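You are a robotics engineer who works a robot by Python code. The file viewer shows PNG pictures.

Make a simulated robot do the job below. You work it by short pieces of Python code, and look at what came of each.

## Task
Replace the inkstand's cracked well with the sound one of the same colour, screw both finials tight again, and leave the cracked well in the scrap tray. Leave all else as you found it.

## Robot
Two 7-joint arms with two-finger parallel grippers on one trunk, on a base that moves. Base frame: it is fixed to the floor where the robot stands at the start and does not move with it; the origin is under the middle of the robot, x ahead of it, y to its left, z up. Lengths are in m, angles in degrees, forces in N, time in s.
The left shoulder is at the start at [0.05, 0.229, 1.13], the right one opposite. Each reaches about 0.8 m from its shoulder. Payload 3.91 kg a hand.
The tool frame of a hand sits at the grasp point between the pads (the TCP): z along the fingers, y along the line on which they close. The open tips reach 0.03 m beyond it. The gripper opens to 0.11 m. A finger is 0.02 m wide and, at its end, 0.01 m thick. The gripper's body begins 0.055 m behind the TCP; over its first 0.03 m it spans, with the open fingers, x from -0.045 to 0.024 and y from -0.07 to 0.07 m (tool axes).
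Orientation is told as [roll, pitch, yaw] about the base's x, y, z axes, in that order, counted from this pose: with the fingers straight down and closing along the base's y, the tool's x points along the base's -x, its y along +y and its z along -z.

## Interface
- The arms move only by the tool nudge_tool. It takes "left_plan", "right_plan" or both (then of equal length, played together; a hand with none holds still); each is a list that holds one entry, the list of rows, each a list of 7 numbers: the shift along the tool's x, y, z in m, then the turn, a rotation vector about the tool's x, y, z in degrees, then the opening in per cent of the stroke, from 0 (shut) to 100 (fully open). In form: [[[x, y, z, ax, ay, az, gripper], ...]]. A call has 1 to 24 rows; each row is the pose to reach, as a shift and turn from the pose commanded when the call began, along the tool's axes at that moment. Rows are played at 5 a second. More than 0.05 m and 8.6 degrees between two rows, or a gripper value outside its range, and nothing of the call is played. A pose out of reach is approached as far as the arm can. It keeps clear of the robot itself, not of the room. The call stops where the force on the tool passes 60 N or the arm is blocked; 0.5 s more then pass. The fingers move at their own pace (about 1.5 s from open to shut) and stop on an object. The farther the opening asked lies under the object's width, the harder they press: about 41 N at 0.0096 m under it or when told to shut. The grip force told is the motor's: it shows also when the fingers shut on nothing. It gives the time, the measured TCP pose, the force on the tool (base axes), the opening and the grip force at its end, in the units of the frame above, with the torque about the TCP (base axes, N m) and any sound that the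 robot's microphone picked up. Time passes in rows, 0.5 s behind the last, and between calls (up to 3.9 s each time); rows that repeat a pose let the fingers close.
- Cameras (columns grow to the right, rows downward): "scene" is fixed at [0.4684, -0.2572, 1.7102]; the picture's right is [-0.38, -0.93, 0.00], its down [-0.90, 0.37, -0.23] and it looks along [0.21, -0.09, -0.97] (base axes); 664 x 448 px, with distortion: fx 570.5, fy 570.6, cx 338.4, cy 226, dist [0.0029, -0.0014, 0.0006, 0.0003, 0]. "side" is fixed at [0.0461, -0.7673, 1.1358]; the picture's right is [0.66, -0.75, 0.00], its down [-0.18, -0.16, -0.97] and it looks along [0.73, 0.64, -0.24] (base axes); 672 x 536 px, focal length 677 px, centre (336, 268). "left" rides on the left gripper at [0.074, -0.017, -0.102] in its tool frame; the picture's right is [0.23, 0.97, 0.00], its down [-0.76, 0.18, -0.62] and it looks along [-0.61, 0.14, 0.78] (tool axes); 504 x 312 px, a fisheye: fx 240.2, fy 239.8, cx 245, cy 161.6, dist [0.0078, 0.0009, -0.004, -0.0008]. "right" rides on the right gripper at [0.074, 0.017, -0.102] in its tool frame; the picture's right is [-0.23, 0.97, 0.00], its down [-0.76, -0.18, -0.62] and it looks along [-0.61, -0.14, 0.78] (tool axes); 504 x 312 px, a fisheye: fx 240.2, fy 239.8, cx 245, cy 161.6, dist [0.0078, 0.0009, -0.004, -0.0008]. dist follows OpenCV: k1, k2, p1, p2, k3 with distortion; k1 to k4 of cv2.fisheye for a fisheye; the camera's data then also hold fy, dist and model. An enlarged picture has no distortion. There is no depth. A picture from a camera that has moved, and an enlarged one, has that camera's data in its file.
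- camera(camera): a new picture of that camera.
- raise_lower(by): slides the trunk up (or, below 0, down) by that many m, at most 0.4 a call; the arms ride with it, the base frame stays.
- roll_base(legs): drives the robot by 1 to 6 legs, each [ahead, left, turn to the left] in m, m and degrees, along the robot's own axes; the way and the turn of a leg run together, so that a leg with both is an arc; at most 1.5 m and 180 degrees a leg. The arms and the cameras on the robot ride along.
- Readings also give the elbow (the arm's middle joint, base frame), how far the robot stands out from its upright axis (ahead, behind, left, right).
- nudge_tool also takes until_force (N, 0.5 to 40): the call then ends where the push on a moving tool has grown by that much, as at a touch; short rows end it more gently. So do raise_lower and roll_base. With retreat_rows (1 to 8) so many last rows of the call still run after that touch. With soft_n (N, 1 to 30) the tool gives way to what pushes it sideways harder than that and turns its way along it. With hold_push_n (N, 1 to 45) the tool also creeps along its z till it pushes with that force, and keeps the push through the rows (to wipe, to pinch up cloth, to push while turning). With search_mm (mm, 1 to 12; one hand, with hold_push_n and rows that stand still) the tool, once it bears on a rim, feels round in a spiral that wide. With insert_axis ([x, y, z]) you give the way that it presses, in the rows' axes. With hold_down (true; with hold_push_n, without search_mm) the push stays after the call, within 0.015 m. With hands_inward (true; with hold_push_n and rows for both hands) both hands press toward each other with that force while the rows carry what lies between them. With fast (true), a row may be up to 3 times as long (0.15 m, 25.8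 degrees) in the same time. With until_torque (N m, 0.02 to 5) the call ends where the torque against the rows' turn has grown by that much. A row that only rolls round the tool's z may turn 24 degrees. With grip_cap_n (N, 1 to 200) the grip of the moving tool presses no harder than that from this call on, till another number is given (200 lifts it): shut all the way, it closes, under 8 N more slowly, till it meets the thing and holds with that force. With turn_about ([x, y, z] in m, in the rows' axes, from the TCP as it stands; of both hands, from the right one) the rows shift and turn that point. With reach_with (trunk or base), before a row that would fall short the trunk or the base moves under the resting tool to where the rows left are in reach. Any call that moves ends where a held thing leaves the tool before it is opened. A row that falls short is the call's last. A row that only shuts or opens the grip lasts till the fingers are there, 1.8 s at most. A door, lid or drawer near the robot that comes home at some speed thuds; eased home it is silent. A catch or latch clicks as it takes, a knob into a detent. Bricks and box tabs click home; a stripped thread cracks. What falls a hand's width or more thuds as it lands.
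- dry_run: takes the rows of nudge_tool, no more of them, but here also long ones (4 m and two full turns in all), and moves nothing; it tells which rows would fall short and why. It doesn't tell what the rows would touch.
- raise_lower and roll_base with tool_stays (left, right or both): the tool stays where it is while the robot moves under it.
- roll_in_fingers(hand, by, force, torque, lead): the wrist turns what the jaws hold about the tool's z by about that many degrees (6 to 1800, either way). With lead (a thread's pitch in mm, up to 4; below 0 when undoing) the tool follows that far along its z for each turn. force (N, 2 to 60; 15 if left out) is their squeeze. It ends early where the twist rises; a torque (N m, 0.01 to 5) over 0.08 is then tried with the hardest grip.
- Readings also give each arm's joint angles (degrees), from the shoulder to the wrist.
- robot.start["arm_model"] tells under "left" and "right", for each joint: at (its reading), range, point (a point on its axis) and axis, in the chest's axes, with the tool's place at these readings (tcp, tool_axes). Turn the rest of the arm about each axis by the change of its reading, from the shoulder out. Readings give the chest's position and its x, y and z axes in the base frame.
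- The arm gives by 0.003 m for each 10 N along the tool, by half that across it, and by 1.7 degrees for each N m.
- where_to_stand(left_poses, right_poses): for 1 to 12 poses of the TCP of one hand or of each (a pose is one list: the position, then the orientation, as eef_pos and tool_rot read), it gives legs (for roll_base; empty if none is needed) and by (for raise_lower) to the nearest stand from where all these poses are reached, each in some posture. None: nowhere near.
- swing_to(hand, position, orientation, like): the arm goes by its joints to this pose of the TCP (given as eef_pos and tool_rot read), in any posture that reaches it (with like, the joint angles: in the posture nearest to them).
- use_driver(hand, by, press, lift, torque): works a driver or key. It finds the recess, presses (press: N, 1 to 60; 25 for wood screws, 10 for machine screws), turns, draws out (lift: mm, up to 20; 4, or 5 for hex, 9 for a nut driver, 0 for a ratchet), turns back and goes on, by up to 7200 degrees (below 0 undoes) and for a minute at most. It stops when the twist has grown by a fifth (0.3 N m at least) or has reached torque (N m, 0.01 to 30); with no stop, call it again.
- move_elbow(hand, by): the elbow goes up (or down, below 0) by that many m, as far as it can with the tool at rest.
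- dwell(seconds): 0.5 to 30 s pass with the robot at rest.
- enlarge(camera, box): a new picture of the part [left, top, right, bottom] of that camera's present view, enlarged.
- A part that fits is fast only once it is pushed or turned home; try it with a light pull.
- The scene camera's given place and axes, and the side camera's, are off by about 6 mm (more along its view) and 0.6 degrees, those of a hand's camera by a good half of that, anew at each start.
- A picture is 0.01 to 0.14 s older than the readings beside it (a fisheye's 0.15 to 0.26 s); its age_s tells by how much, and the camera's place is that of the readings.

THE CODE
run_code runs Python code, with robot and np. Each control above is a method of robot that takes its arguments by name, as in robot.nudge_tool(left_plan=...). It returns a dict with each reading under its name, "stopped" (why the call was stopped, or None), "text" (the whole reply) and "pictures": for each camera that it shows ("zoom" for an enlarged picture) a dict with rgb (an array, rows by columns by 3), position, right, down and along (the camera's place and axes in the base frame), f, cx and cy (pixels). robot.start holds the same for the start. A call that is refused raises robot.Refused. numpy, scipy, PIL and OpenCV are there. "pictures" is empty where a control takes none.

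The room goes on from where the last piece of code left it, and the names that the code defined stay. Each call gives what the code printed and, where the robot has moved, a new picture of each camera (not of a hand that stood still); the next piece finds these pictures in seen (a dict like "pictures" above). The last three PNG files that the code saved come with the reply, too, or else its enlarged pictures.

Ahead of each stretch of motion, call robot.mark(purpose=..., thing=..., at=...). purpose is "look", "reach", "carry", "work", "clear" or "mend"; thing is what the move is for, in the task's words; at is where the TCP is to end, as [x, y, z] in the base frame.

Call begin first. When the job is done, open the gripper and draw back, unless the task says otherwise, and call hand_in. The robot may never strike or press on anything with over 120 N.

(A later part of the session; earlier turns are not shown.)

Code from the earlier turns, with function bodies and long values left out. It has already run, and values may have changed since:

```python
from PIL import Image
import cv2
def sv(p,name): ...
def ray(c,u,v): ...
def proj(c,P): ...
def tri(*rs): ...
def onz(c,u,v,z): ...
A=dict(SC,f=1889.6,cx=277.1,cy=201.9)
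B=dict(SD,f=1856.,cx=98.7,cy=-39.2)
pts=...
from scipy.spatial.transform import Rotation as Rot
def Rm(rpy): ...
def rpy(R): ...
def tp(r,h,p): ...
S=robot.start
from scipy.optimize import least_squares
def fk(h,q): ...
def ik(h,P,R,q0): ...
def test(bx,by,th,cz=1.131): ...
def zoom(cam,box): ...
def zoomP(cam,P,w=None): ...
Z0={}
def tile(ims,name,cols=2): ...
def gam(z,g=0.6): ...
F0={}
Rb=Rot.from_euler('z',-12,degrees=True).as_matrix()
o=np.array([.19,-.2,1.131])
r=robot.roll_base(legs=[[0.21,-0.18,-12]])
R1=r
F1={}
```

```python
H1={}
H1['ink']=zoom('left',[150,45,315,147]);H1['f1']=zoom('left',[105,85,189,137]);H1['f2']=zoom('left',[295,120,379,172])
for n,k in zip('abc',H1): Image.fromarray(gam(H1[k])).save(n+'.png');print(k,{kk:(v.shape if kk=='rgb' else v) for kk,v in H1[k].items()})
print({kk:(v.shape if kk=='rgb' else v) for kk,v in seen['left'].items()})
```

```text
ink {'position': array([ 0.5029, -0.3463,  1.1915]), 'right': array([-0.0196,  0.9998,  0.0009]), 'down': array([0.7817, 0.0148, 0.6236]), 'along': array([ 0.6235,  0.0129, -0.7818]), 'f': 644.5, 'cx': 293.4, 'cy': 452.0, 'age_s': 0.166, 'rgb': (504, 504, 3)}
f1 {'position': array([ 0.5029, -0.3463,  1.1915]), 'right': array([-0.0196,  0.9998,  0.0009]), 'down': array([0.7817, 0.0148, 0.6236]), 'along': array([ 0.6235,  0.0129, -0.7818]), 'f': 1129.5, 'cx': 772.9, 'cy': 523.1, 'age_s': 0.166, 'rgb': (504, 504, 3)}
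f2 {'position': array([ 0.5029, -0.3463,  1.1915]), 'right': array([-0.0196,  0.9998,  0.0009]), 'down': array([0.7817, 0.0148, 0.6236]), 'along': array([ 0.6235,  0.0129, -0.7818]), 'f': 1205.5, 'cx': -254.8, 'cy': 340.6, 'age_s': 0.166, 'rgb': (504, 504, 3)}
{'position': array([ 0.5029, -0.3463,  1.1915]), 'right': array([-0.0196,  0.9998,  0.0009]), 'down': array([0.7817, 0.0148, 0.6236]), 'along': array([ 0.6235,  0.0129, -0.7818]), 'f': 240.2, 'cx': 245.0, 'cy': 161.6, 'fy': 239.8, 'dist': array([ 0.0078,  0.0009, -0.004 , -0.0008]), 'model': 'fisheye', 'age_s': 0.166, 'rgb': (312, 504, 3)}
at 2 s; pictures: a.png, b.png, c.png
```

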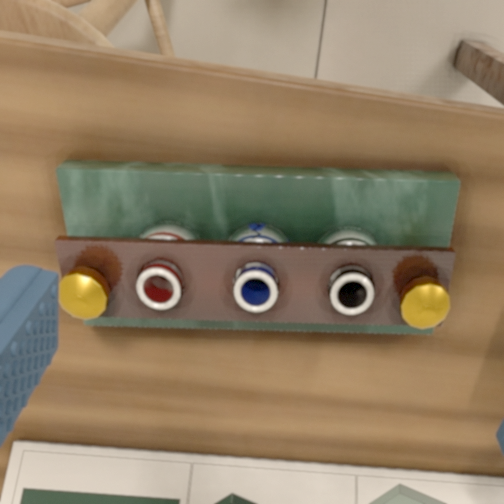

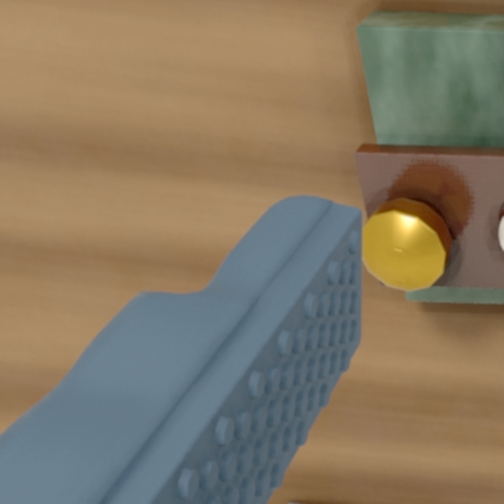

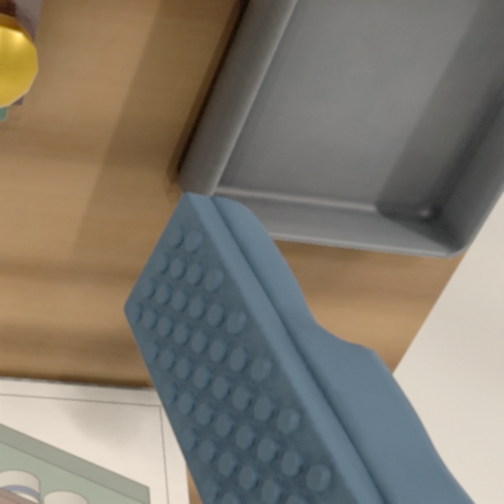

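```python
OBS=[];RD={'S':S,'R1':R1}
def ob(cam,z,rid,pt,uv,sig=1.5): OBS.append((cam,{k:z[k] for k in ('f','cx','cy','position','right','down','along')},rid,pt,np.array(uv,float),sig))
def fg(h,sx,sy): return ('fg',h,sx,sy)
ob('side',F0['Rf'],'S',fg('right',1,1),(291,378),2);ob('side',F0['Rf'],'S',fg('right',-1,1),(412,349),2);ob('side',F0['Rn'],'S',fg('right',1,-1),(226,376),3)
ob('side',F0['L'],'S',fg('left',1,1),(143,334),2);ob('side',F0['L'],'S',fg('left',-1,1),(247,327),2);ob('side',F0['L'],'S',fg('left',1,-1),(451,376),3)
ob('side',F1['L'],'R1',fg('left',1,1),(82,365),2);ob('side',F1['L'],'R1',fg('left',-1,1),(171,359),2);ob('side',F1['L'],'R1',fg('left',1,-1),(502,426),3)
ob('side',F1['R'],'R1',fg('right',1,1),(465,455),2);ob('side',F1['R'],'R1',fg('right',-1,1),(567,420),2)
ob('left',H1['f1'],'R1',fg('left',1,-1),(362,209),2);ob('left',H1['f1'],'R1',fg('left',-1,-1),(361,343),2)
ob('left',H1['f2'],'R1',fg('left',1,1),(187,192),2);ob('left',H1['f2'],'R1',fg('left',-1,1),(123,309),2)
ob('scene',F1['Rs'],'R1',('tool','right',(0,.064,.029)),(426,244),6)
for k,uv in dict(finR=(83,296),finL=(426,306),red=(158.5,288.5),blue=(256,291),black=(352,294),plNR=(56,240),plNL=(454,250),bNR=(57,167),bNL=(460,179)).items(): ob('left',H1['ink'],'R1',k,uv,1.5 if k[:3]=='fin' or k[1]=='N' or k[2]=='N' else .8)
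for k,(p,q) in pts.items():
    if k[:3]!='fin': ob('scene',A,'S',k,p,1.);ob('side',B,'S',k,q,1.)
ob('side',B,'S','finL',(149,102),1.);ob('side',B,'S','finR',(529,208),1.)
ob('scene',Z0['scene','L'],'S','finL',(228,253),2);ob('scene',Z0['scene','R'],'S','finR',(415,183),2)
for k,uv in dict(black=(377.5,213),blue=(573.5,137.5)).items(): ob('scene',Z0['scene','L'],'S',k,uv,1)
ob('scene',Z0['scene','R'],'S','red',(266.5,255.5),1)
for k,uv in dict(black=(130.5,175),blue=(358,245),red=(608,320)).items(): ob('side',Z0['side','M'],'S',k,uv,1.5)
P0={k:tri(ray(A,*p),ray(B,*q))[0] for k,(p,q) in pts.items()}
LEVEL=[('finL','finR'),('black','blue'),('blue','red'),('plNL','plNR'),('plNR','plFR'),('bNL','bNR'),('bNR','bFR')]
CAMS=['side','scene','left','right']
def fixcam(cam,z,dc,rd=None,dr=None):
    M=np.array([z['right'],z['down'],z['along']]).T;pos=np.array(z['position'])
    pos=pos+M@dc[:3];M=M@Rot.from_rotvec(dc[3:]).as_matrix()
    if dr is not None:
        t=np.array(rd[cam+'_eef_pos']);Q=Rot.from_rotvec(dr[3:]).as_matrix();pos=t+dr[:3]+Q@(pos-t);M=Q@M
    return dict(position=pos,right=M[:,0],down=M[:,1],along=M[:,2],f=z['f'],cx=z['cx'],cy=z['cy'])
def BA(verbose=True):
    global DC,PT,DR,GEO
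    names=sorted({o[3] for o in OBS if isinstance(o[3],str)})
    rk=sorted({(o[2],o[0]) for o in OBS if o[0] in('left','right')}|{(o[2],o[3][1]) for o in OBS if not isinstance(o[3],str)})
    def un(x):
        dc={c:x[6*i:6*i+6] for i,c in enumerate(CAMS)};n=24
        geo=x[n:n+3];n+=3
        dr={k:x[n+6*i:n+6*i+6] for i,k in enumerate(rk)};n+=6*len(rk)
        return dc,geo,dr,{k:x[n+3*i:n+3*i+3] for i,k in enumerate(names)}
    def f(x,per=False):
        dc,geo,dr,pt=un(x);res=[]
        for cam,z,rid,p,uv,sig in OBS:
            c=fixcam(cam,z,dc[cam],RD[rid],dr[rid,cam] if cam in('left','right') else None)
            if isinstance(p,str): P=pt[p]
            else:
                h=p[1];rd=RD[rid];d=dr[rid,h]
                l=np.array([p[2]*(.01+geo[0]),p[3]*(rd[h+'_grip_width']/2+geo[1]),.03+geo[2]]) if p[0]=='fg' else np.array(p[2])
                P=np.array(rd[h+'_eef_pos'])+d[:3]+Rot.from_rotvec(d[3:]).apply(Rm(rd[h+'_tool_rot'])@l)
            res.append((proj(c,P)-uv)/sig)
        if per: return res
        for c in CAMS:
            s=1 if c in('side','scene') else .55
            res.append(dc[c]/(s*np.array([.005,.005,.008,.008,.008,.008])))
        res.append(geo/np.array([.0005,.0005,.0005]))
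        for k in rk: res.append(dr[k]/np.array([.0005]*3+[.0015]*3))
        res.append([(pt[a][2]-pt[b][2])/.0002 for a,b in LEVEL])
        return np.concatenate(res)
    x0=np.r_[np.zeros(27+6*len(rk)),np.concatenate([P0[k] for k in names])]
    s=least_squares(f,x0,x_scale=1e-3,loss='soft_l1',f_scale=2.)
    DC,GEO,DR,PT=un(s.x);C=np.linalg.inv(s.jac.T@s.jac);sd_=un(np.sqrt(np.diag(C)))[3]
    if verbose:
        print('cost',round(s.cost,1),'geo',GEO)
        for c in CAMS: print(c,DC[c][:3]*1000,np.degrees(DC[c][3:]))
        for k in names: print(k,PT[k],'+-',sd_[k]*1000)
        for o,e in zip(OBS,f(s.x,True)):
            if np.abs(e).max()>1.8: print('res',o[0],o[2],o[3],e*o[5])
        for k in rk: print(k,DR[k][:3]*1000)
BA()
```

```text
cost 27.2 geo [-0.0003  0.0006  0.    ]
side [ 3.7721 -0.2268 -1.2142] [-0.2635 -0.0236 -0.0495]
scene [ 4.8676 -1.2403 -0.9396] [ 0.5269  0.1239 -0.4009]
left [-1.432  -1.1382 -3.4041] [ 0.33   -0.0854  0.0157]
right [ 0.  0. -0.] [-0.  0.  0.]
bFR [ 0.7026 -0.4837  0.801 ] +- [1.4894 0.8188 1.2227]
bNL [ 0.6054 -0.2484  0.801 ] +- [1.2471 1.1279 1.2072]
bNR [ 0.6023 -0.4822  0.801 ] +- [1.2185 0.7516 1.2048]
black [ 0.6539 -0.3115  0.8522] +- [1.2021 0.8831 1.0719]
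blue [ 0.6534 -0.3661  0.8521] +- [1.1746 0.7818 1.0636]
finL [ 0.6537 -0.2721  0.8708] +- [1.262 1.008 1.065]
finR [ 0.6524 -0.4601  0.8708] +- [1.2152 0.7332 1.0586]
plFR [ 0.6749 -0.4776  0.842 ] +- [1.3139 0.7575 1.1048]
plNL [ 0.6316 -0.2553  0.842 ] +- [1.2327 1.0617 1.1009]
plNR [ 0.629  -0.4766  0.842 ] +- [1.2079 0.7252 1.0937]
red [ 0.6531 -0.4208  0.852 ] +- [1.1642 0.7121 1.0656]
res left R1 finR [-3.4543  4.7284]
res left R1 finL [1.4966 2.8938]
('R1', 'left') [-0.2792  0.0804  0.3207]
('R1', 'right') [ 0.2849 -0.0898  0.0742]
('S', 'left') [ 0.2787 -0.1555  0.0078]
('S', 'right') [-0.3001  0.2439 -0.4324]
at 2 s; pictures: none, as the robot has not moved
```

```python
from scipy.spatial.transform import Slerp
CMD={};GR={'left':100.,'right':100.};LAST=[R1]
def sync(h,r): CMD[h]=(np.array(r[h+'_eef_pos'],float),Rm(r[h+'_tool_rot']))
for h in ('left','right'): sync(h,R1)
CMD['left']=(CMD['left'][0],Rm([0,0,-12.05]));CMD['right']=(CMD['right'][0],Rm([0,0,-12.05]))
def path(h,wps,yaw=None,grip=None,n=None,rad=.02,v=.04,tw=(0,1),gw=(0,.8),R=None):
    P0_,Ra=CMD[h];W=[P0_]+[np.array(w,float) for w in wps];pp=[W[0]]
    for i in range(1,len(W)-1):
        a,b,c=W[i-1],W[i],W[i+1];la,lc=np.linalg.norm(a-b),np.linalg.norm(c-b)
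        s=b+(a-b)/la*min(rad,la/2);e=b+(c-b)/lc*min(rad,lc/2)
        pp+=[(1-t)**2*s+2*t*(1-t)*b+t*t*e for t in np.linspace(0,1,9)]
    pp=np.array(pp+[W[-1]]);L=np.r_[0,np.cumsum(np.linalg.norm(np.diff(pp,axis=0),axis=1)+1e-9)]
    Rb=R if R is not None else (Ra if yaw is None else Rm([0,0,yaw]));rv=Rot.from_matrix(Ra.T@Rb).as_rotvec(degrees=True)
    g0=GR[h];g1=g0 if grip is None else grip
    N=n or 2
    while True:
        t=np.arange(1,N+1)/N;s=.35*t+.65*(3*t*t-2*t**3)
        P=np.stack([np.interp(s*L[-1],L,pp[:,k]) for k in range(3)],1)
        a=np.clip((t-tw[0])/(tw[1]-tw[0]),0,1);g=g0+(g1-g0)*np.clip((t-gw[0])/(gw[1]-gw[0]),0,1)
        st=np.linalg.norm(np.diff(np.vstack([P0_,P]),axis=0),axis=1).max();sa=np.diff(np.r_[0,a]).max()*np.linalg.norm(rv)
        if n or (st<=v and sa<=8.3) or N>=24: break
        N+=1
    rows=[[*map(float,Ra.T@(P[i]-P0_)),*map(float,rv*a[i]),float(g[i])] for i in range(N)]
    return rows,(P[-1],Rb,g1)
def show(r,hs=('left','right')):
    print('t',r['clock'],'stopped:',r['stopped'])
    for h in hs: print(h,r[h+'_eef_pos'],r[h+'_tool_rot'],'F',r[h+'_force'],'T',r[h+'_torque'],'w',r[h+'_grip_width'],r[h+'_finger_force'],'q',r[h+'_joint angles'])
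    known=('clock','left_','right_','trunk travel','robot x','stands out','chest ')
    ex=[l for l in r['text'].split('\n') if not l.startswith(known)]
    if ex: print('>>',' | '.join(ex))
def play(plans,**kw):
    N=max(len(p[0]) for p in plans.values())
    r=robot.nudge_tool(**{h+'_plan':[p[0]+[p[0][-1]]*(N-len(p[0]))] for h,p in plans.items()},**kw)
    for h,p in plans.items():
        GR[h]=p[1][2]
        if r['stopped'] or any(k in kw for k in('hold_push_n','soft_n')): sync(h,r)
        else: CMD[h]=p[1][:2]
    LAST[0]=r;show(r,list(plans));return r
def go(h,wps,kw={},**k): return play({h:path(h,wps,**k)},**kw)
fl=PT['finL'].copy()
robot.mark(purpose='reach',thing='left finial',at=[fl[0],fl[1],.884])
R2=go('left',[[fl[0],fl[1],.96],[fl[0],fl[1],.912]],yaw=-12,grip=38,rad=.04)
```

```text
t 4.2 stopped: None
left [0.6555, -0.273, 0.9137] [0.0, 0.1, -12.1] F [0.5, 0.0, -0.1] T [-0.02, 0.02, -0.04] w 0.0414 0.0 q [83.9, 16.9, -86.5, 87.4, 84.1, -91.6, 70.2]
>> left joints allow a turn about the tool's z of: [240.0, -100.0]
at 4 s; pictures: scene, left, side
```

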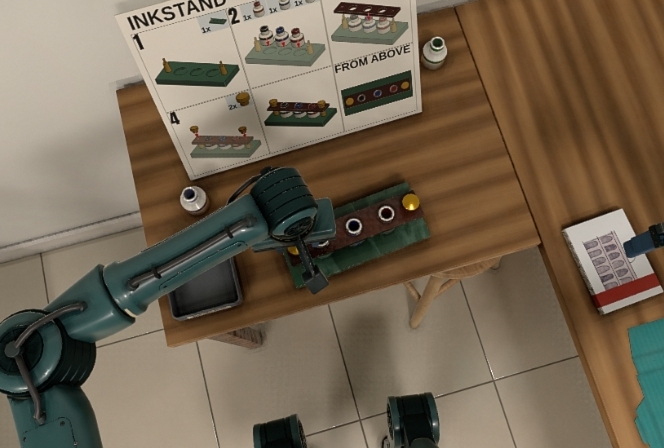

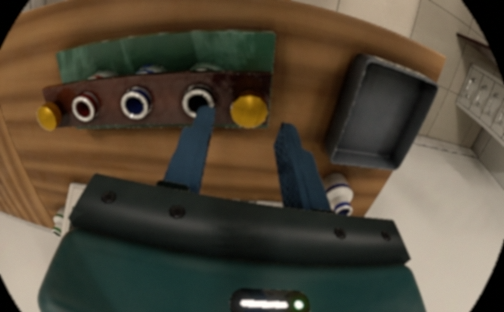

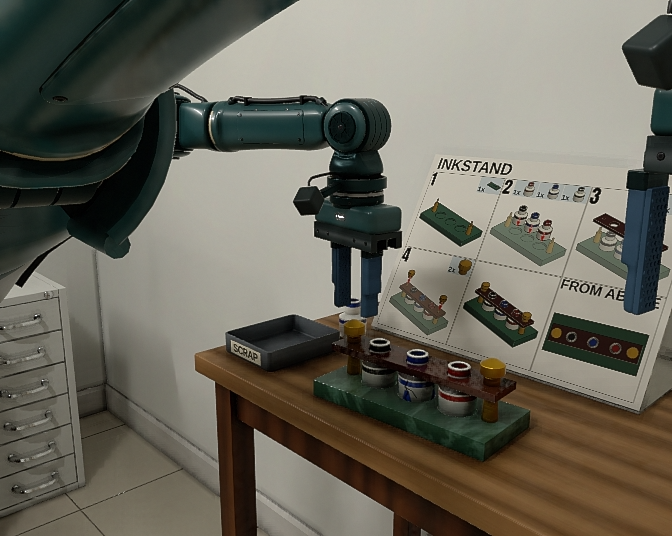

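```python
RD['R2']=R2
F2=zoom('side',[305,275,417,364.3]);H2=zoom('left',[185,60,305,170]);H2b=zoom('left',[25,20,215,150])
for n,z in zip('abc',(F2,H2,H2b)): Image.fromarray(gam(z)).save(n+'.png')
```

```text
at 4 s; pictures: a.png, b.png, c.png
```

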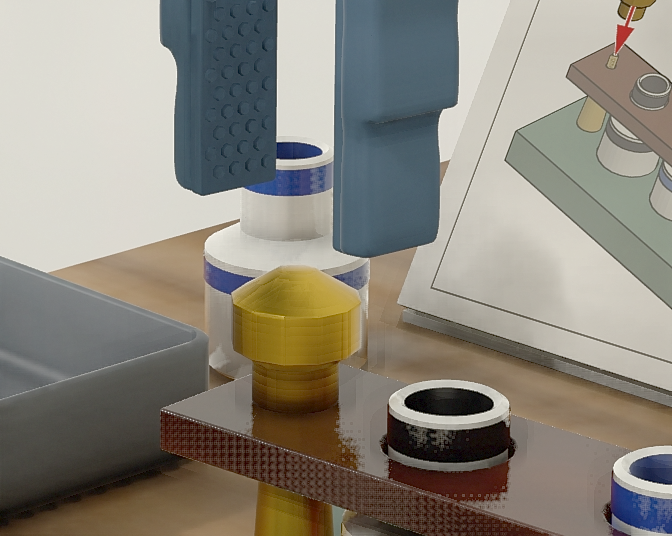

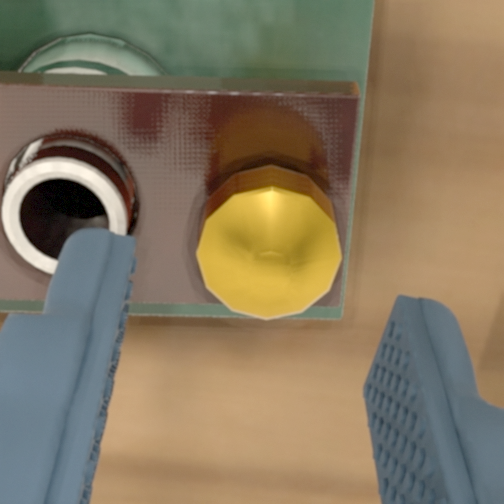

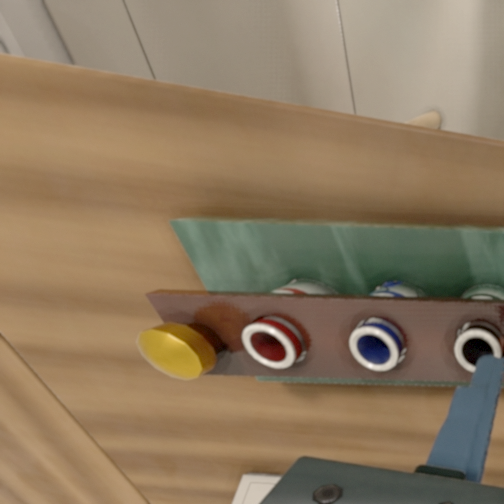

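```python
OBS[:]=[o for o in OBS if o[3] not in('finL','finR')]
LEVEL[0]=('rimL','rimR');P0['rimL']=fl-[0,0,.006];P0['rimR']=PT['finR']-[0,0,.006]
ob('left',H1['ink'],'R1','rimL',(426,305.5),1);ob('left',H1['ink'],'R1','rimR',(83,296.5),1)
ob('scene',Z0['scene','L'],'S','rimL',(228.5,256.5),1);ob('scene',Z0['scene','R'],'S','rimR',(414,186.5),1)
ob('side',F2,'R2','rimL',(296,295),1.5);ob('left',H2,'R2','rimL',(269,253),1.5)
zr=zoom('side',[425,345,537,435]);ob('side',zr,'R2','rimR',(406.5,114),2)
ob('side',F2,'R2','black',(448.5,401.5),1.5);ob('side',F2,'R2','plNL',(160,408),1.5)
ob('side',F2,'R2',fg('left',1,1),(202,196),2);ob('side',F2,'R2',fg('left',-1,1),(275,179),2);ob('side',F2,'R2',fg('left',1,-1),(333,250),3)
ob('left',H2,'R2',fg('left',1,1),(397,294),2);ob('left',H2,'R2',fg('left',-1,1),(362,387),2);ob('left',H2,'R2',fg('left',1,-1),(135,237),2)
ob('left',H2,'R2','plNL',(359,96),2);ob('left',H2,'R2','black',(64.5,217),2)
for k,uv in dict(rimR=(170,354),red=(269,345),blue=(375,347.5),plNR=(145,293),bNR=(170,219)).items(): ob('left',H2b,'R2',k,uv,1.5)
P0['bFL']=np.array([.705,-.25,.801]);LEVEL.append(('bFL','bFR'));ob('left',H2,'R2','bFL',(342,319),2);ob('scene',Z0['scene','L'],'S','bFL',(105,171),1.5)
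BA()
def true_tcp(rid,h): return np.array(RD[rid][h+'_eef_pos'])+DR[rid,h][:3]
print(PT['rimL']-true_tcp('R2','left'), true_tcp('R2','left')-CMD['left'][0])
```

```text
cost 115.0 geo [-0.0001  0.0011  0.0001]
side [ 4.2194  0.3092 -0.6303] [-0.2113 -0.1042 -0.0548]
scene [ 2.5434 -0.7453 -0.6175] [ 0.485   0.2814 -0.5034]
left [-1.6962  1.1435 -5.1268] [ 0.6815 -0.0887 -0.1669]
right [-0.  0. -0.] [ 0.  0. -0.]
bFL [ 0.7019 -0.2495  0.8017] +- [0.9389 0.7436 0.9275]
bFR [ 0.7015 -0.4833  0.8017] +- [1.0495 0.6877 0.9063]
bNL [ 0.604  -0.2484  0.8017] +- [0.8158 0.7352 0.894 ]
bNR [ 0.6012 -0.482   0.8017] +- [0.8396 0.596  0.8881]
black [ 0.6526 -0.3112  0.8525] +- [0.7105 0.546  0.7951]
blue [ 0.6524 -0.3657  0.8524] +- [0.7146 0.5252 0.7911]
plFR [ 0.6738 -0.4772  0.8428] +- [0.9124 0.6273 0.8342]
plNL [ 0.6304 -0.255   0.8428] +- [0.6897 0.6096 0.8205]
plNR [ 0.6282 -0.4763  0.8427] +- [0.8221 0.586  0.8208]
red [ 0.6521 -0.4205  0.8524] +- [0.734  0.52   0.7969]
rimL [ 0.6531 -0.2714  0.8649] +- [0.7244 0.5625 0.8174]
rimR [ 0.652  -0.4604  0.8648] +- [0.7596 0.5423 0.8118]
res side S ('fg', 'right', 1, -1) [5.8977 3.2304]
res left R1 ('fg', 'left', 1, -1) [  5.2089 -10.1921]
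res left R1 ('fg', 'left', -1, -1) [ 4.0842 -8.2741]
res left R1 ('fg', 'left', 1, 1) [ 0.3079 -7.5356]
res left R1 ('fg', 'left', -1, 1) [ 1.253  -6.2088]
res side S red [-0.2691  1.957 ]
res scene S plNR [ 0.5386 -2.1634]
res left R2 rimL [-0.9006  5.6882]
res side R2 ('fg', 'left', 1, 1) [ 7.3959 -4.6603]
res side R2 ('fg', 'left', -1, 1) [10.3032 -4.8495]
res side R2 ('fg', 'left', 1, -1) [10.0626 -6.2363]
res left R2 ('fg', 'left', 1, 1) [-1.7847  5.1973]
res left R2 ('fg', 'left', -1, 1) [-2.399   8.2009]
res left R2 ('fg', 'left', 1, -1) [-1.58    6.3501]
res left R2 black [-3.351   5.8228]
res left R2 blue [-2.7085  2.8676]
('R1', 'left') [-0.3489  0.5145  0.1831]
('R1', 'right') [ 0.2312 -0.1346 -0.0607]
('R2', 'left') [ 0.2814 -0.7276  0.2048]
('S', 'left') [-0.002   0.0101  0.15  ]
('S', 'right') [-0.1879  0.3271 -0.5326]
[-0.0027  0.0024 -0.049 ] [ 0.002  -0.0016  0.0019]
at 4 s; pictures: 043_zoom.png
```

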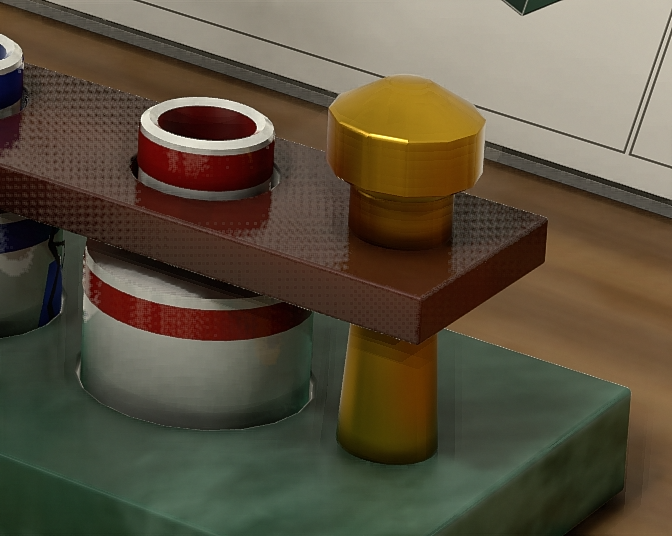

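```python
for rid,z in (('S',S['pictures']['left']),('R1',H1['ink']),('R2',H2),('R2',R2['pictures'].get('left',H2))):
    rd=RD[rid];R=Rm(rd['left_tool_rot'])
    print(rid,R.T@(z['position']-np.array(rd['left_eef_pos'])),R.T@z['right'],R.T@z['along'])
    p,Rf,_=fk('left',rd['left_joint angles']);Cx=np.array(rd['chest axes']).T
    print('   fk-eef',(Cx@p+rd['chest position']-np.array(rd['left_eef_pos']))*1000, rd['chest position'],rd['chest axes'])
print(R2['text'])
```

```text
S [ 0.0747 -0.0149 -0.1027] [0.2281 0.9736 0.0014] [-0.6062  0.1408  0.7827]
   fk-eef [ 0.3561 -0.9641  2.2774] [0.0002, -0.0002, 1.1312] [[1.0, 0.0, 0.0], [0.0, 1.0, 0.0], [0.0, 0.0, 1.0]]
R1 [ 0.0739 -0.0168 -0.1027] [ 0.2287  0.9735 -0.0022] [-0.6083  0.1447  0.7805]
   fk-eef [-0.9435 -0.2475  1.3763] [0.1882, -0.1986, 1.1302] [[0.9778, -0.2094, -0.0002], [0.2094, 0.9778, 0.0003], [0.0001, -0.0003, 1.0]]
R2 [ 0.0758 -0.0158 -0.1015] [ 0.2263  0.974  -0.0003] [-0.6093  0.1418  0.7801]
   fk-eef [-0.918  -0.2585 -0.4197] [0.1891, -0.199, 1.1288] [[0.9778, -0.2095, -0.0001], [0.2095, 0.9778, -0.0001], [0.0001, 0.0, 1.0]]
R2 [ 0.0758 -0.0158 -0.1015] [ 0.2263  0.974  -0.0003] [-0.6093  0.1418  0.7801]
   fk-eef [-0.918  -0.2585 -0.4197] [0.1891, -0.199, 1.1288] [[0.9778, -0.2095, -0.0001], [0.2095, 0.9778, -0.0001], [0.0001, 0.0, 1.0]]
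clock: 4.2
left_eef_pos: [0.6555, -0.273, 0.9137]
left_tool_rot: [0.0, 0.1, -12.1]
left_force: [0.5, 0.0, -0.1]
left_torque: [-0.02, 0.02, -0.04]
left_grip_width: 0.0414
left_finger_force: 0.0
left_joint angles: [83.9, 16.9, -86.5, 87.4, 84.1, -91.6, 70.2]
left_elbow: [0.5925, 0.0212, 1.1005]
right_eef_pos: [0.4487, -0.7117, 1.0405]
right_tool_rot: [0.0, -0.1, -12.0]
right_force: [0.3, -0.3, 0.2]
right_torque: [0.01, -0.02, 0.01]
right_grip_width: 0.11
right_finger_force: 0.1
right_joint angles: [-1.4, 104.8, 9.3, 107.3, 106.4, -92.8, 19.0]
right_elbow: [0.1467, -0.7266, 1.2083]
left joints allow a turn about the tool's z of: [240.0, -100.0]
trunk travel left (down, up): [-0.35, 0.153]
robot x, y, heading: [0.1897, -0.2011, -11.9]
stands out: [0.516, 0.295, 0.359, 0.593]
chest position: [0.1891, -0.199, 1.1288]
chest axes: [[0.9778, -0.2095, -0.0001], [0.2095, 0.9778, -0.0001], [0.0001, 0.0, 1.0]]
at 4 s; pictures: none, as the robot has not moved
```

```python
def mount(h):
    s=1 if h=='left' else -1;a=np.radians(13.16);t=np.radians(38.5)
    rt=np.array([s*np.sin(a),np.cos(a),0]);al=np.array([-np.sin(t)*np.cos(a),s*np.sin(t)*np.sin(a),np.cos(t)])
    return np.array([.074,-s*.0172,-.102]),np.array([rt,np.cross(al,rt),al]).T
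def hp(h,z=None):
    z=z or robot.camera(camera=h)['pictures'][h]
    t,M=mount(h);R=Rot.from_matrix(np.array([z['right'],z['down'],z['along']]).T@M.T).as_matrix()
    return np.array(z['position'])-R@t,R
GOOD=set()
def setpose(rid,h,z=None):
    RD[rid]=dict(RD[rid]);P,R=hp(h,z);RD[rid][h+'_eef_pos']=P;RD[rid][h+'_tool_rot']=rpy(R);GOOD.add((rid,h));print(rid,h,P,rpy(R))
setpose('S','left',S['pictures']['left']);setpose('S','right',S['pictures']['right']);setpose('R1','left',H1['ink']);setpose('R2','left',H2)
import inspect
def BA(verbose=True):
    global DC,PT,DR,GEO
    names=sorted({o[3] for o in OBS if isinstance(o[3],str)})
    rk=sorted({(o[2],o[0]) for o in OBS if o[0] in('left','right')}|{(o[2],o[3][1]) for o in OBS if not isinstance(o[3],str)})
    def un(x):
        dc={c:x[6*i:6*i+6] for i,c in enumerate(CAMS)};n=24
        geo=x[n:n+3];n+=3
        dr={k:x[n+6*i:n+6*i+6] for i,k in enumerate(rk)};n+=6*len(rk)
        return dc,geo,dr,{k:x[n+3*i:n+3*i+3] for i,k in enumerate(names)}
    def f(x,per=False):
        dc,geo,dr,pt=un(x);res=[];cache={}
        for cam,z,rid,p,uv,sig in OBS:
            key=(cam,rid if cam in('left','right') else 0)
            if key not in cache: cache[key]=fixcam(cam,z,dc[cam],RD[rid],dr[rid,cam] if cam in('left','right') else None)
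            c=dict(cache[key],f=z['f'],cx=z['cx'],cy=z['cy'])
            if isinstance(p,str): P=pt[p]
            else:
                h=p[1];rd=RD[rid];d=dr[rid,h]
                if (rid,h,0) not in cache: cache[rid,h,0]=Rot.from_rotvec(d[3:]).as_matrix()@Rm(rd[h+'_tool_rot'])
                l=np.array([p[2]*(.01+geo[0]),p[3]*(rd[h+'_grip_width']/2+geo[1]),.03+geo[2]]) if p[0]=='fg' else np.array(p[2])
                P=np.array(rd[h+'_eef_pos'])+d[:3]+cache[rid,h,0]@l
            res.append((proj(c,P)-uv)/sig)
        if per: return res
        for c in CAMS:
            s=1 if c in('side','scene') else .55
            res.append(dc[c]/(s*np.array([.005,.005,.008,.008,.008,.008])))
        res.append(geo/np.array([.0005,.0005,.0005]))
        for k in rk: res.append(dr[k]/(np.array([.0002]*3+[.0005]*3) if k in GOOD else np.array([.0008]*3+[.002]*3)))
        res.append([(pt[a][2]-pt[b][2])/.0002 for a,b in LEVEL])
        return np.concatenate(res)
    x0=np.r_[np.zeros(27+6*len(rk)),np.concatenate([P0[k] for k in names])]
    s=least_squares(f,x0,x_scale=1e-3,loss='soft_l1',f_scale=2.)
    DC,GEO,DR,PT=un(s.x);C=np.linalg.inv(s.jac.T@s.jac);sd_=un(np.sqrt(np.diag(C)))[3]
    if verbose:
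        print('cost',round(s.cost,1),'geo',GEO)
        for c in CAMS: print(c,DC[c][:3]*1000,np.degrees(DC[c][3:]))
        for k in names: print(k,PT[k],'+-',(sd_[k]*1000).round(1))
        for o,e in zip(OBS,f(s.x,True)):
            if np.abs(e).max()>1.8: print('res',o[0],o[2],o[3],(e*o[5]).round(1))
        for k in rk: print(k,(DR[k][:3]*1000).round(1))
BA()
print(PT['rimL']-true_tcp('R2','left'), true_tcp('R2','left')-CMD['left'][0])
```

```text
S left [ 0.4107 -0.0594  1.0895] [ 0.0176 -0.0035  0.0239]
S right [ 0.3618 -0.4504  1.0388] [-0.034   0.0189  0.0231]
R1 left [ 0.579  -0.3448  1.0896] [  0.0666  -0.064  -12.0366]
R2 left [ 0.6544 -0.2713  0.9135] [  0.0686  -0.1176 -12.1812]
cost 91.6 geo [-0.0003  0.0016  0.    ]
side [10.6711  4.2747 -0.1635] [ 0.1007 -0.6399 -0.0688]
scene [ 3.707  -1.8446 -4.3059] [ 0.3876  0.1267 -0.5907]
left [-1.003   1.8957 -6.9801] [ 0.7353  0.0654 -0.1873]
right [ 0.  0. -0.] [-0. -0. -0.]
bFL [ 0.7019 -0.2475  0.8019] +- [0.7 0.6 0.8]
bFR [ 0.7016 -0.4819  0.8019] +- [0.9 0.6 0.8]
bNL [ 0.6037 -0.2469  0.802 ] +- [0.6 0.6 0.8]
bNR [ 0.6013 -0.4812  0.8019] +- [0.7 0.6 0.8]
black [ 0.6526 -0.3098  0.8527] +- [0.5 0.4 0.7]
blue [ 0.6524 -0.3646  0.8526] +- [0.5 0.5 0.7]
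plFR [ 0.674  -0.4762  0.8429] +- [0.8 0.6 0.7]
plNL [ 0.6303 -0.2533  0.843 ] +- [0.5 0.5 0.7]
plNR [ 0.6283 -0.4755  0.8429] +- [0.7 0.6 0.7]
red [ 0.6522 -0.4195  0.8525] +- [0.6 0.5 0.7]
rimL [ 0.653  -0.2698  0.8651] +- [0.5 0.4 0.7]
rimR [ 0.6522 -0.4595  0.865 ] +- [0.6 0.5 0.7]
res side S ('fg', 'right', 1, -1) [6.6 2. ]
res left R1 ('fg', 'left', -1, -1) [ 1.8 -4.7]
res left R1 ('fg', 'left', 1, 1) [-3.9  0. ]
res side S red [-0.3  1.8]
res scene S plNR [ 0.7 -2.1]
res side R2 rimL [-1.   2.9]
res left R2 rimL [-1.2  4.9]
res side R2 ('fg', 'left', -1, 1) [ 5.2 -2.8]
res side R2 ('fg', 'left', 1, -1) [ 6.1 -2.7]
res left R2 black [-3.3  6.1]
res left R2 rimR [-0.9  3.1]
res left R2 red [-1.9  3.3]
res left R2 blue [-2.5  3.3]
('R1', 'left') [-0.2  0.3 -0.7]
('R1', 'right') [ 0.6 -2.1 -1.5]
('R2', 'left') [ 0.3 -0.6  0.2]
('S', 'left') [-0.1  0.  -0. ]
('S', 'right') [-0.1  0.2  0.3]
[-0.0016  0.0021 -0.0486] [0.0009 0.0002 0.0017]
at 4 s; pictures: none, as the robot has not moved
```

```python
SIG=[.0015,.002]
def BA(verbose=True):
    global DC,PT,DR,GEO
    names=sorted({o[3] for o in OBS if isinstance(o[3],str)})
    rk=sorted({(o[2],o[0]) for o in OBS if o[0] in('left','right')}|{(o[2],o[3][1]) for o in OBS if not isinstance(o[3],str)})
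    def un(x):
        dc={c:x[6*i:6*i+6] for i,c in enumerate(CAMS)};n=24
        geo=x[n:n+3];n+=3
        dr={k:x[n+6*i:n+6*i+6] for i,k in enumerate(rk)};n+=6*len(rk)
        return dc,geo,dr,{k:x[n+3*i:n+3*i+3] for i,k in enumerate(names)}
    def f(x,per=False):
        dc,geo,dr,pt=un(x);res=[];cache={}
        for cam,z,rid,p,uv,sig in OBS:
            key=(cam,rid if cam in('left','right') else 0)
            if key not in cache: cache[key]=fixcam(cam,z,dc[cam],RD[rid],dr[rid,cam] if cam in('left','right') else None)
            c=dict(cache[key],f=z['f'],cx=z['cx'],cy=z['cy'])
            if isinstance(p,str): P=pt[p]
            else:
                h=p[1];rd=RD[rid];d=dr[rid,h]
                if (rid,h,0) not in cache: cache[rid,h,0]=Rot.from_rotvec(d[3:]).as_matrix()@Rm(rd[h+'_tool_rot'])
                l=np.array([p[2]*(.01+geo[0]),p[3]*(rd[h+'_grip_width']/2+geo[1]),.03+geo[2]]) if p[0]=='fg' else np.array(p[2])
                P=np.array(rd[h+'_eef_pos'])+d[:3]+cache[rid,h,0]@l
            res.append((proj(c,P)-uv)/sig)
        if per: return res
        for c in CAMS:
            s=1 if c in('side','scene') else .55
            res.append(dc[c]/(s*np.array([.005,.005,.008,.008,.008,.008])))
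        res.append(geo/np.array([.0005,.0005,.0005]))
        for k in rk: res.append(dr[k]/np.array([SIG[0]]*3+[SIG[1]]*3))
        res.append([(pt[a][2]-pt[b][2])/.0002 for a,b in LEVEL])
        return np.concatenate(res)
    x0=np.r_[np.zeros(27+6*len(rk)),np.concatenate([P0[k] for k in names])]
    s=least_squares(f,x0,x_scale=1e-3,loss='soft_l1',f_scale=2.)
    DC,GEO,DR,PT=un(s.x);C=np.linalg.inv(s.jac.T@s.jac);sd_=un(np.sqrt(np.diag(C)))[3]
    if verbose:
        print('cost',round(s.cost,1),'geo',GEO)
        for c in CAMS: print(c,DC[c][:3]*1000,np.degrees(DC[c][3:]))
        for k in names: print(k,PT[k],'+-',(sd_[k]*1000).round(1))
        for o,e in zip(OBS,f(s.x,True)):
            if np.abs(e).max()>1.5: print('res',o[0],o[2],o[3],(e*o[5]).round(1))
        for k in rk: print(k,(DR[k][:3]*1000).round(1),np.degrees(DR[k][3:]).round(2))
BA()
print(PT['rimL']-true_tcp('R2','left'), true_tcp('R2','left')-CMD['left'][0])
x=robot.camera(camera='left');print(x['text'],x.get('clock'),hp('left',x['pictures']['left'])[0])
H2n=zoom('left',[185,60,305,170]);F2n=zoom('side',[305,275,417,364.3]);tile([gam(H2),gam(H2n)],'a.png');tile([gam(F2),gam(F2n)],'b.png')
```

```text
cost 55.9 geo [-0.0002  0.0011  0.0001]
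side [ 3.1551  2.5306 -2.0171] [-0.0017 -0.0362 -0.2228]
scene [ 2.5542  0.6216 -1.9484] [ 0.6125  0.2671 -0.4553]
left [ 0.0385  0.4359 -5.6516] [ 0.3363 -0.2894 -0.1446]
right [-0. -0. -0.] [ 0. -0.  0.]
bFL [ 0.7028 -0.2495  0.8022] +- [1.4 1.2 1.3]
bFR [ 0.7022 -0.4835  0.8022] +- [1.5 1.2 1.3]
bNL [ 0.6046 -0.2483  0.8022] +- [1.2 1.2 1.3]
bNR [ 0.6017 -0.4821  0.8022] +- [1.2 1.1 1.3]
black [ 0.6531 -0.3111  0.8531] +- [1.2 1.1 1.2]
blue [ 0.6528 -0.3657  0.8531] +- [1.2 1.  1.2]
plFR [ 0.6743 -0.4774  0.8434] +- [1.4 1.1 1.2]
plNL [ 0.631  -0.2548  0.8434] +- [1.2 1.1 1.2]
plNR [ 0.6285 -0.4765  0.8433] +- [1.2 1.1 1.2]
red [ 0.6525 -0.4205  0.853 ] +- [1.2 1.  1.2]
rimL [ 0.6536 -0.2712  0.8656] +- [1.2 1.1 1.2]
rimR [ 0.6524 -0.4605  0.8655] +- [1.2 1.  1.2]
res side S red [-0.3  1.9]
res scene S plNR [ 0.7 -2.1]
res left R2 rimL [-0.7  4.7]
res side R2 ('fg', 'left', 1, 1) [ 3.6 -2.9]
res side R2 ('fg', 'left', -1, 1) [ 5.8 -2.8]
res side R2 ('fg', 'left', 1, -1) [ 6.  -4.1]
res left R2 black [-2.9  4.8]
res left R2 blue [-2.4  2.5]
('R1', 'left') [-1.   0.4 -0.2] [ 0.05  0.1  -0.05]
('R1', 'right') [ 0.6 -0.3 -0.4] [-0.    0.01  0.01]
('R2', 'left') [ 0.8 -1.9  0.8] [-0.29 -0.02  0.1 ]
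('S', 'left') [ 0.4 -0.4 -0.7] [-0.02  0.   -0.  ]
('S', 'right') [-0.6  3.7  0.7] [-0.01  0.   -0.04]
[-0.0016  0.002  -0.0487] [ 0.0014 -0.0011  0.0023]
taken None [ 0.6544 -0.2713  0.9135]
at 4 s; pictures: a.png, b.png
```

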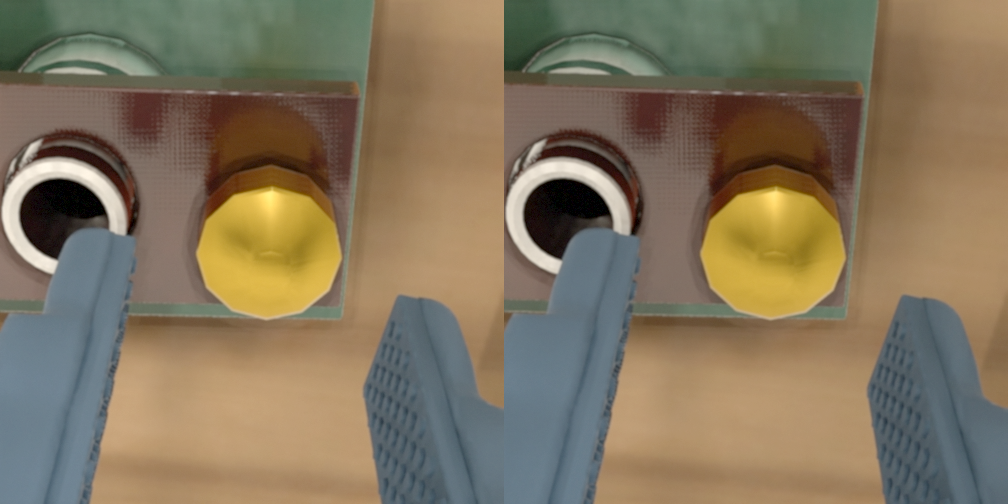

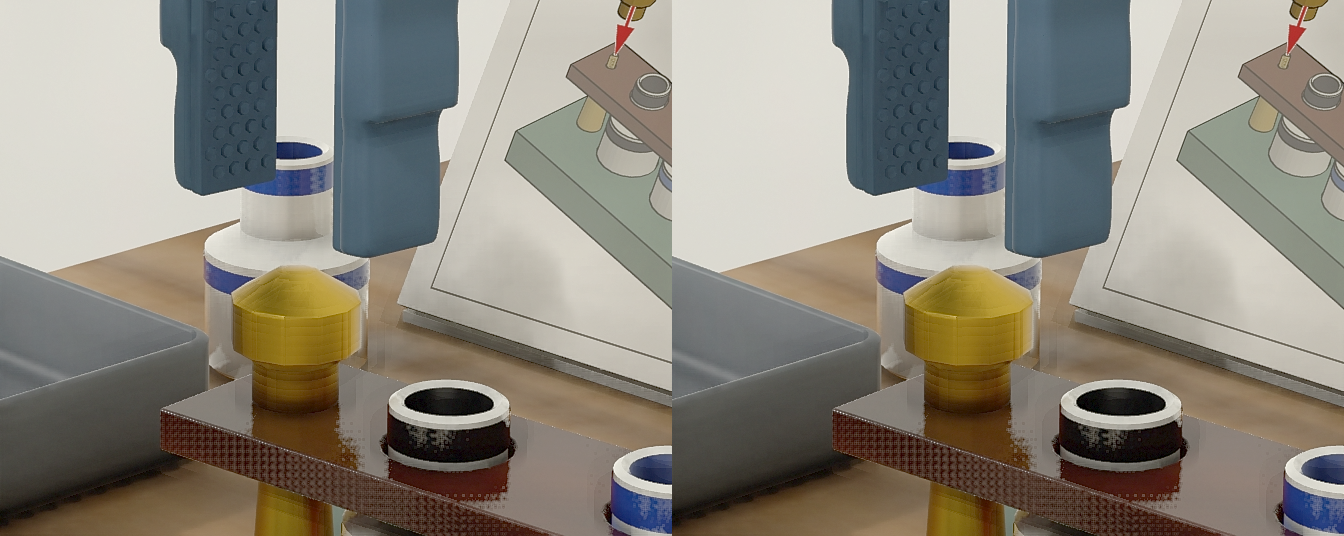

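```python
R3=go('left',[CMD['left'][0]+[-.0011,.0014,-.028]],grip=32,n=4)
RD['R3']=R3;setpose('R3','left')
F3=zoom('side',[305,295,417,384.3]);H3=zoom('left',[190,95,305,190])
for n,z in zip('ab',(F3,H3)): Image.fromarray(gam(z)).save(n+'.png')
print(CMD['left'][0])
```

```text
t 5.3 stopped: None
left [0.6524, -0.2712, 0.8849] [0.0, 0.1, -12.2] F [0.2, 0.6, 0.2] T [0.02, -0.01, -0.02] w 0.0349 0.0 q [81.7, 17.2, -88.9, 87.4, 82.1, -88.4, 70.2]
>> left joints allow a turn about the tool's z of: [240.0, -100.0]
R3 left [ 0.6537 -0.27    0.884 ] [  0.0828   0.0254 -12.2201]
[ 0.6526 -0.2707  0.884 ]
at 5 s; pictures: scene, left, side, a.png, b.png
```

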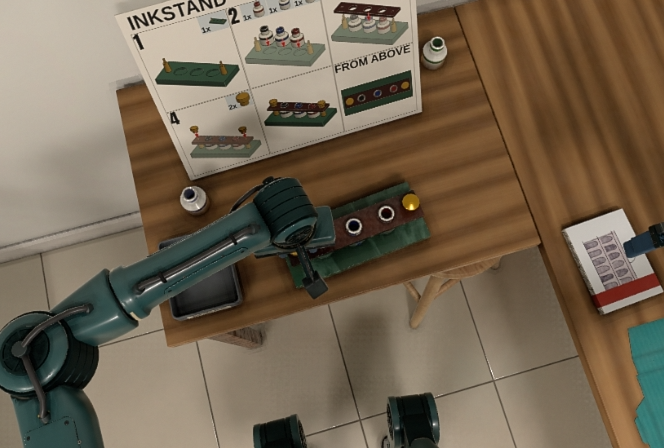

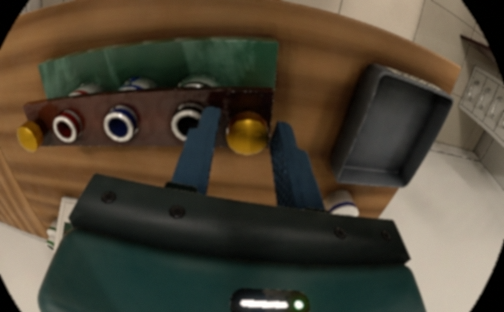

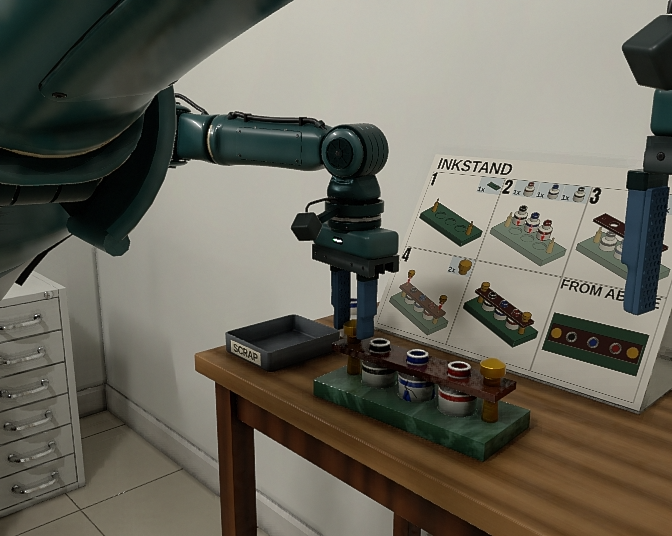

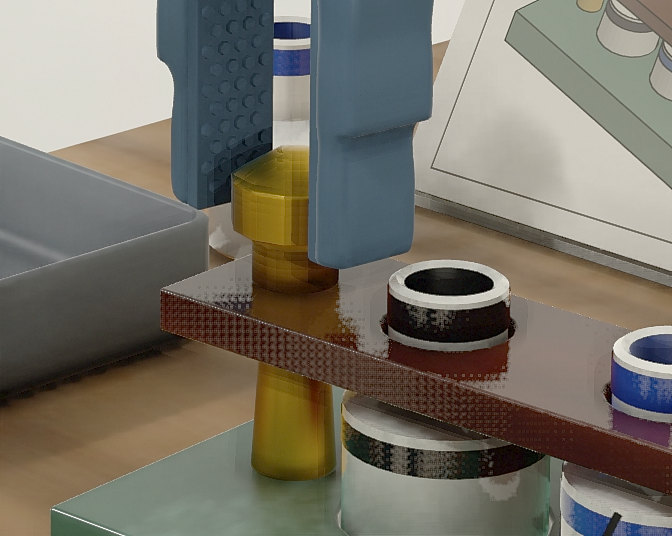

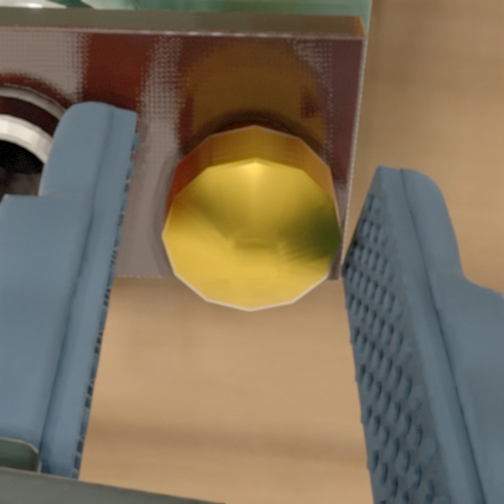

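```python
ob('side',F3,'R3',fg('left',1,1),(199,210),2);ob('side',F3,'R3',fg('left',1,-1),(308,260),2.5)
ob('left',H3,'R3',fg('left',1,1),(378,166),2);ob('left',H3,'R3',fg('left',-1,1),(340,272),2);ob('left',H3,'R3',fg('left',1,-1),(138,113),2)
ob('left',H3,'R3','rimL',(251.5,233),1.5);ob('left',H3,'R3','plNL',(364,38),2)
BA()
print(PT['rimL']-true_tcp('R3','left'), true_tcp('R3','left')-CMD['left'][0])
def cam(name,z,rid=None):
    return fixcam(name,z,DC[name],RD[rid] if rid else None,DR.get((rid,name)) if rid else None)
# hand camera alone: the rim's place in tool axes for a few depths
def toolray(h,z,uv):
    t,M=mount(h);c=fixcam(h,dict(z,position=t,right=M[:,0],down=M[:,1],along=M[:,2]),DC[h]);return ray(c,*uv)
def intool(h,z,uv,zt):
    o,d=toolray(h,z,uv);return o+d*(zt-o[2])/d[2]
for zt in (.018,.019,.020): print(intool('left',H3,(251.5,233),zt)*1000)
for uv in ((378,166),(340,272),(138,113)): print(intool('left',H3,uv,.03)*1000)
print(intool('left',H2,(269,253),.0487)*1000)
```

```text
cost 63.6 geo [-0.0001  0.0011  0.0001]
side [ 2.776   2.4418 -2.2035] [-0.027  -0.0157 -0.1902]
scene [ 2.5706  1.2045 -2.6253] [ 0.6635  0.2072 -0.4701]
left [-0.0725  0.3557 -5.7554] [ 0.3259 -0.2481 -0.1619]
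right [ 0. -0.  0.] [-0.  0. -0.]
bFL [ 0.7037 -0.2486  0.8013] +- [1.2 1.  1.2]
bFR [ 0.7031 -0.483   0.8013] +- [1.3 1.  1.2]
bNL [ 0.6053 -0.2474  0.8013] +- [1.1 1.  1.2]
bNR [ 0.6024 -0.4816  0.8013] +- [1.1 1.  1.2]
black [ 0.6539 -0.3104  0.8524] +- [1.  0.9 1. ]
blue [ 0.6535 -0.3651  0.8523] +- [1.  0.9 1. ]
plFR [ 0.6751 -0.4769  0.8426] +- [1.2 1.  1.1]
plNL [ 0.6319 -0.2538  0.8426] +- [1.  0.9 1.1]
plNR [ 0.6293 -0.476   0.8425] +- [1.1 0.9 1.1]
red [ 0.6532 -0.42    0.8523] +- [1.  0.9 1. ]
rimL [ 0.6541 -0.2704  0.8647] +- [1.  0.9 1.1]
rimR [ 0.6532 -0.46    0.8647] +- [1.  0.9 1.1]
res side S red [-0.3  1.9]
res scene S plNR [ 0.7 -2.1]
res side R2 rimL [-1.8  3.1]
res left R2 rimL [-0.7  3.2]
res side R2 ('fg', 'left', 1, 1) [ 3.4 -3.2]
res side R2 ('fg', 'left', -1, 1) [ 5.8 -3.2]
res side R2 ('fg', 'left', 1, -1) [ 5.4 -4.6]
res left R2 black [-3.1  4.7]
res left R2 blue [-2.5  2.5]
res left R3 ('fg', 'left', -1, 1) [ 1.3 -3.5]
('R1', 'left') [-0.6  0.9 -0.5] [ 0.06  0.09 -0.04]
('R1', 'right') [ 0.8 -0.1 -0.7] [-0.    0.01  0.01]
('R2', 'left') [ 1.5 -1.1  0.2] [-0.3  -0.02  0.07]
('R3', 'left') [-1.  -1.4  1.4] [-0.01  0.01  0.01]
('S', 'left') [ 0.3 -0.3 -0.8] [-0.02  0.   -0.  ]
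('S', 'right') [-0.8  3.8  0.6] [-0.01  0.   -0.04]
[ 0.0014  0.001  -0.0207] [ 0.     -0.0007  0.0014]
[ 0.7904  0.8088 18.    ]
[ 0.1778  0.9598 19.    ]
[-0.4349  1.1108 20.    ]
[ 9.5637 18.5792 30.    ]
[-10.5442  18.554   30.    ]
[  9.7993 -18.5084  30.    ]
[ 3.1087  1.6661 48.7   ]
at 5 s; pictures: none, as the robot has not moved
```

```python
R3b=robot.dwell(seconds=0.5);show(R3b,['left']);print(hp('left')[0])
F3b=zoom('side',[305,295,417,384.3]);H3b=zoom('left',[190,95,305,190])
tile([gam(H3),gam(H3b)],'a.png');tile([gam(F3),gam(F3b)],'b.png')
def shift(a,b,box):
    x0,y0,x1,y1=box;g=lambda z:cv2.cvtColor(z['rgb'],cv2.COLOR_RGB2GRAY).astype(np.float32)
    m=cv2.matchTemplate(g(b),g(a)[y0:y1,x0:x1],cv2.TM_CCOEFF_NORMED);_,s,_,l=cv2.minMaxLoc(m);return l[0]-x0,l[1]-y0,round(s,3)
print(shift(H3,H3b,(150,110,340,320)),shift(F3,F3b,(300,100,440,280)),[(z['f'],z['cx'],z['cy'],z['age_s']) for z in (H2,H3,H3b)])
```

```text
t 5.8 stopped: None
left [0.6526, -0.2712, 0.885] [0.0, 0.1, -12.1] F [-0.6, -0.4, -0.6] T [0.01, 0.03, 0.02] w 0.0349 0.1 q [81.7, 17.2, -88.9, 87.4, 82.1, -88.4, 70.2]
[ 0.6538 -0.27    0.884 ]
(-4, 3, 0.997) (0, 0, 0.988) [(928.8, 251.8, 449.2, 0.156), (1005.1, 240.4, 337.3, 0.158), (1005.1, 240.4, 337.3, 0.17)]
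at 6 s; pictures: scene, side, a.png, b.png
```

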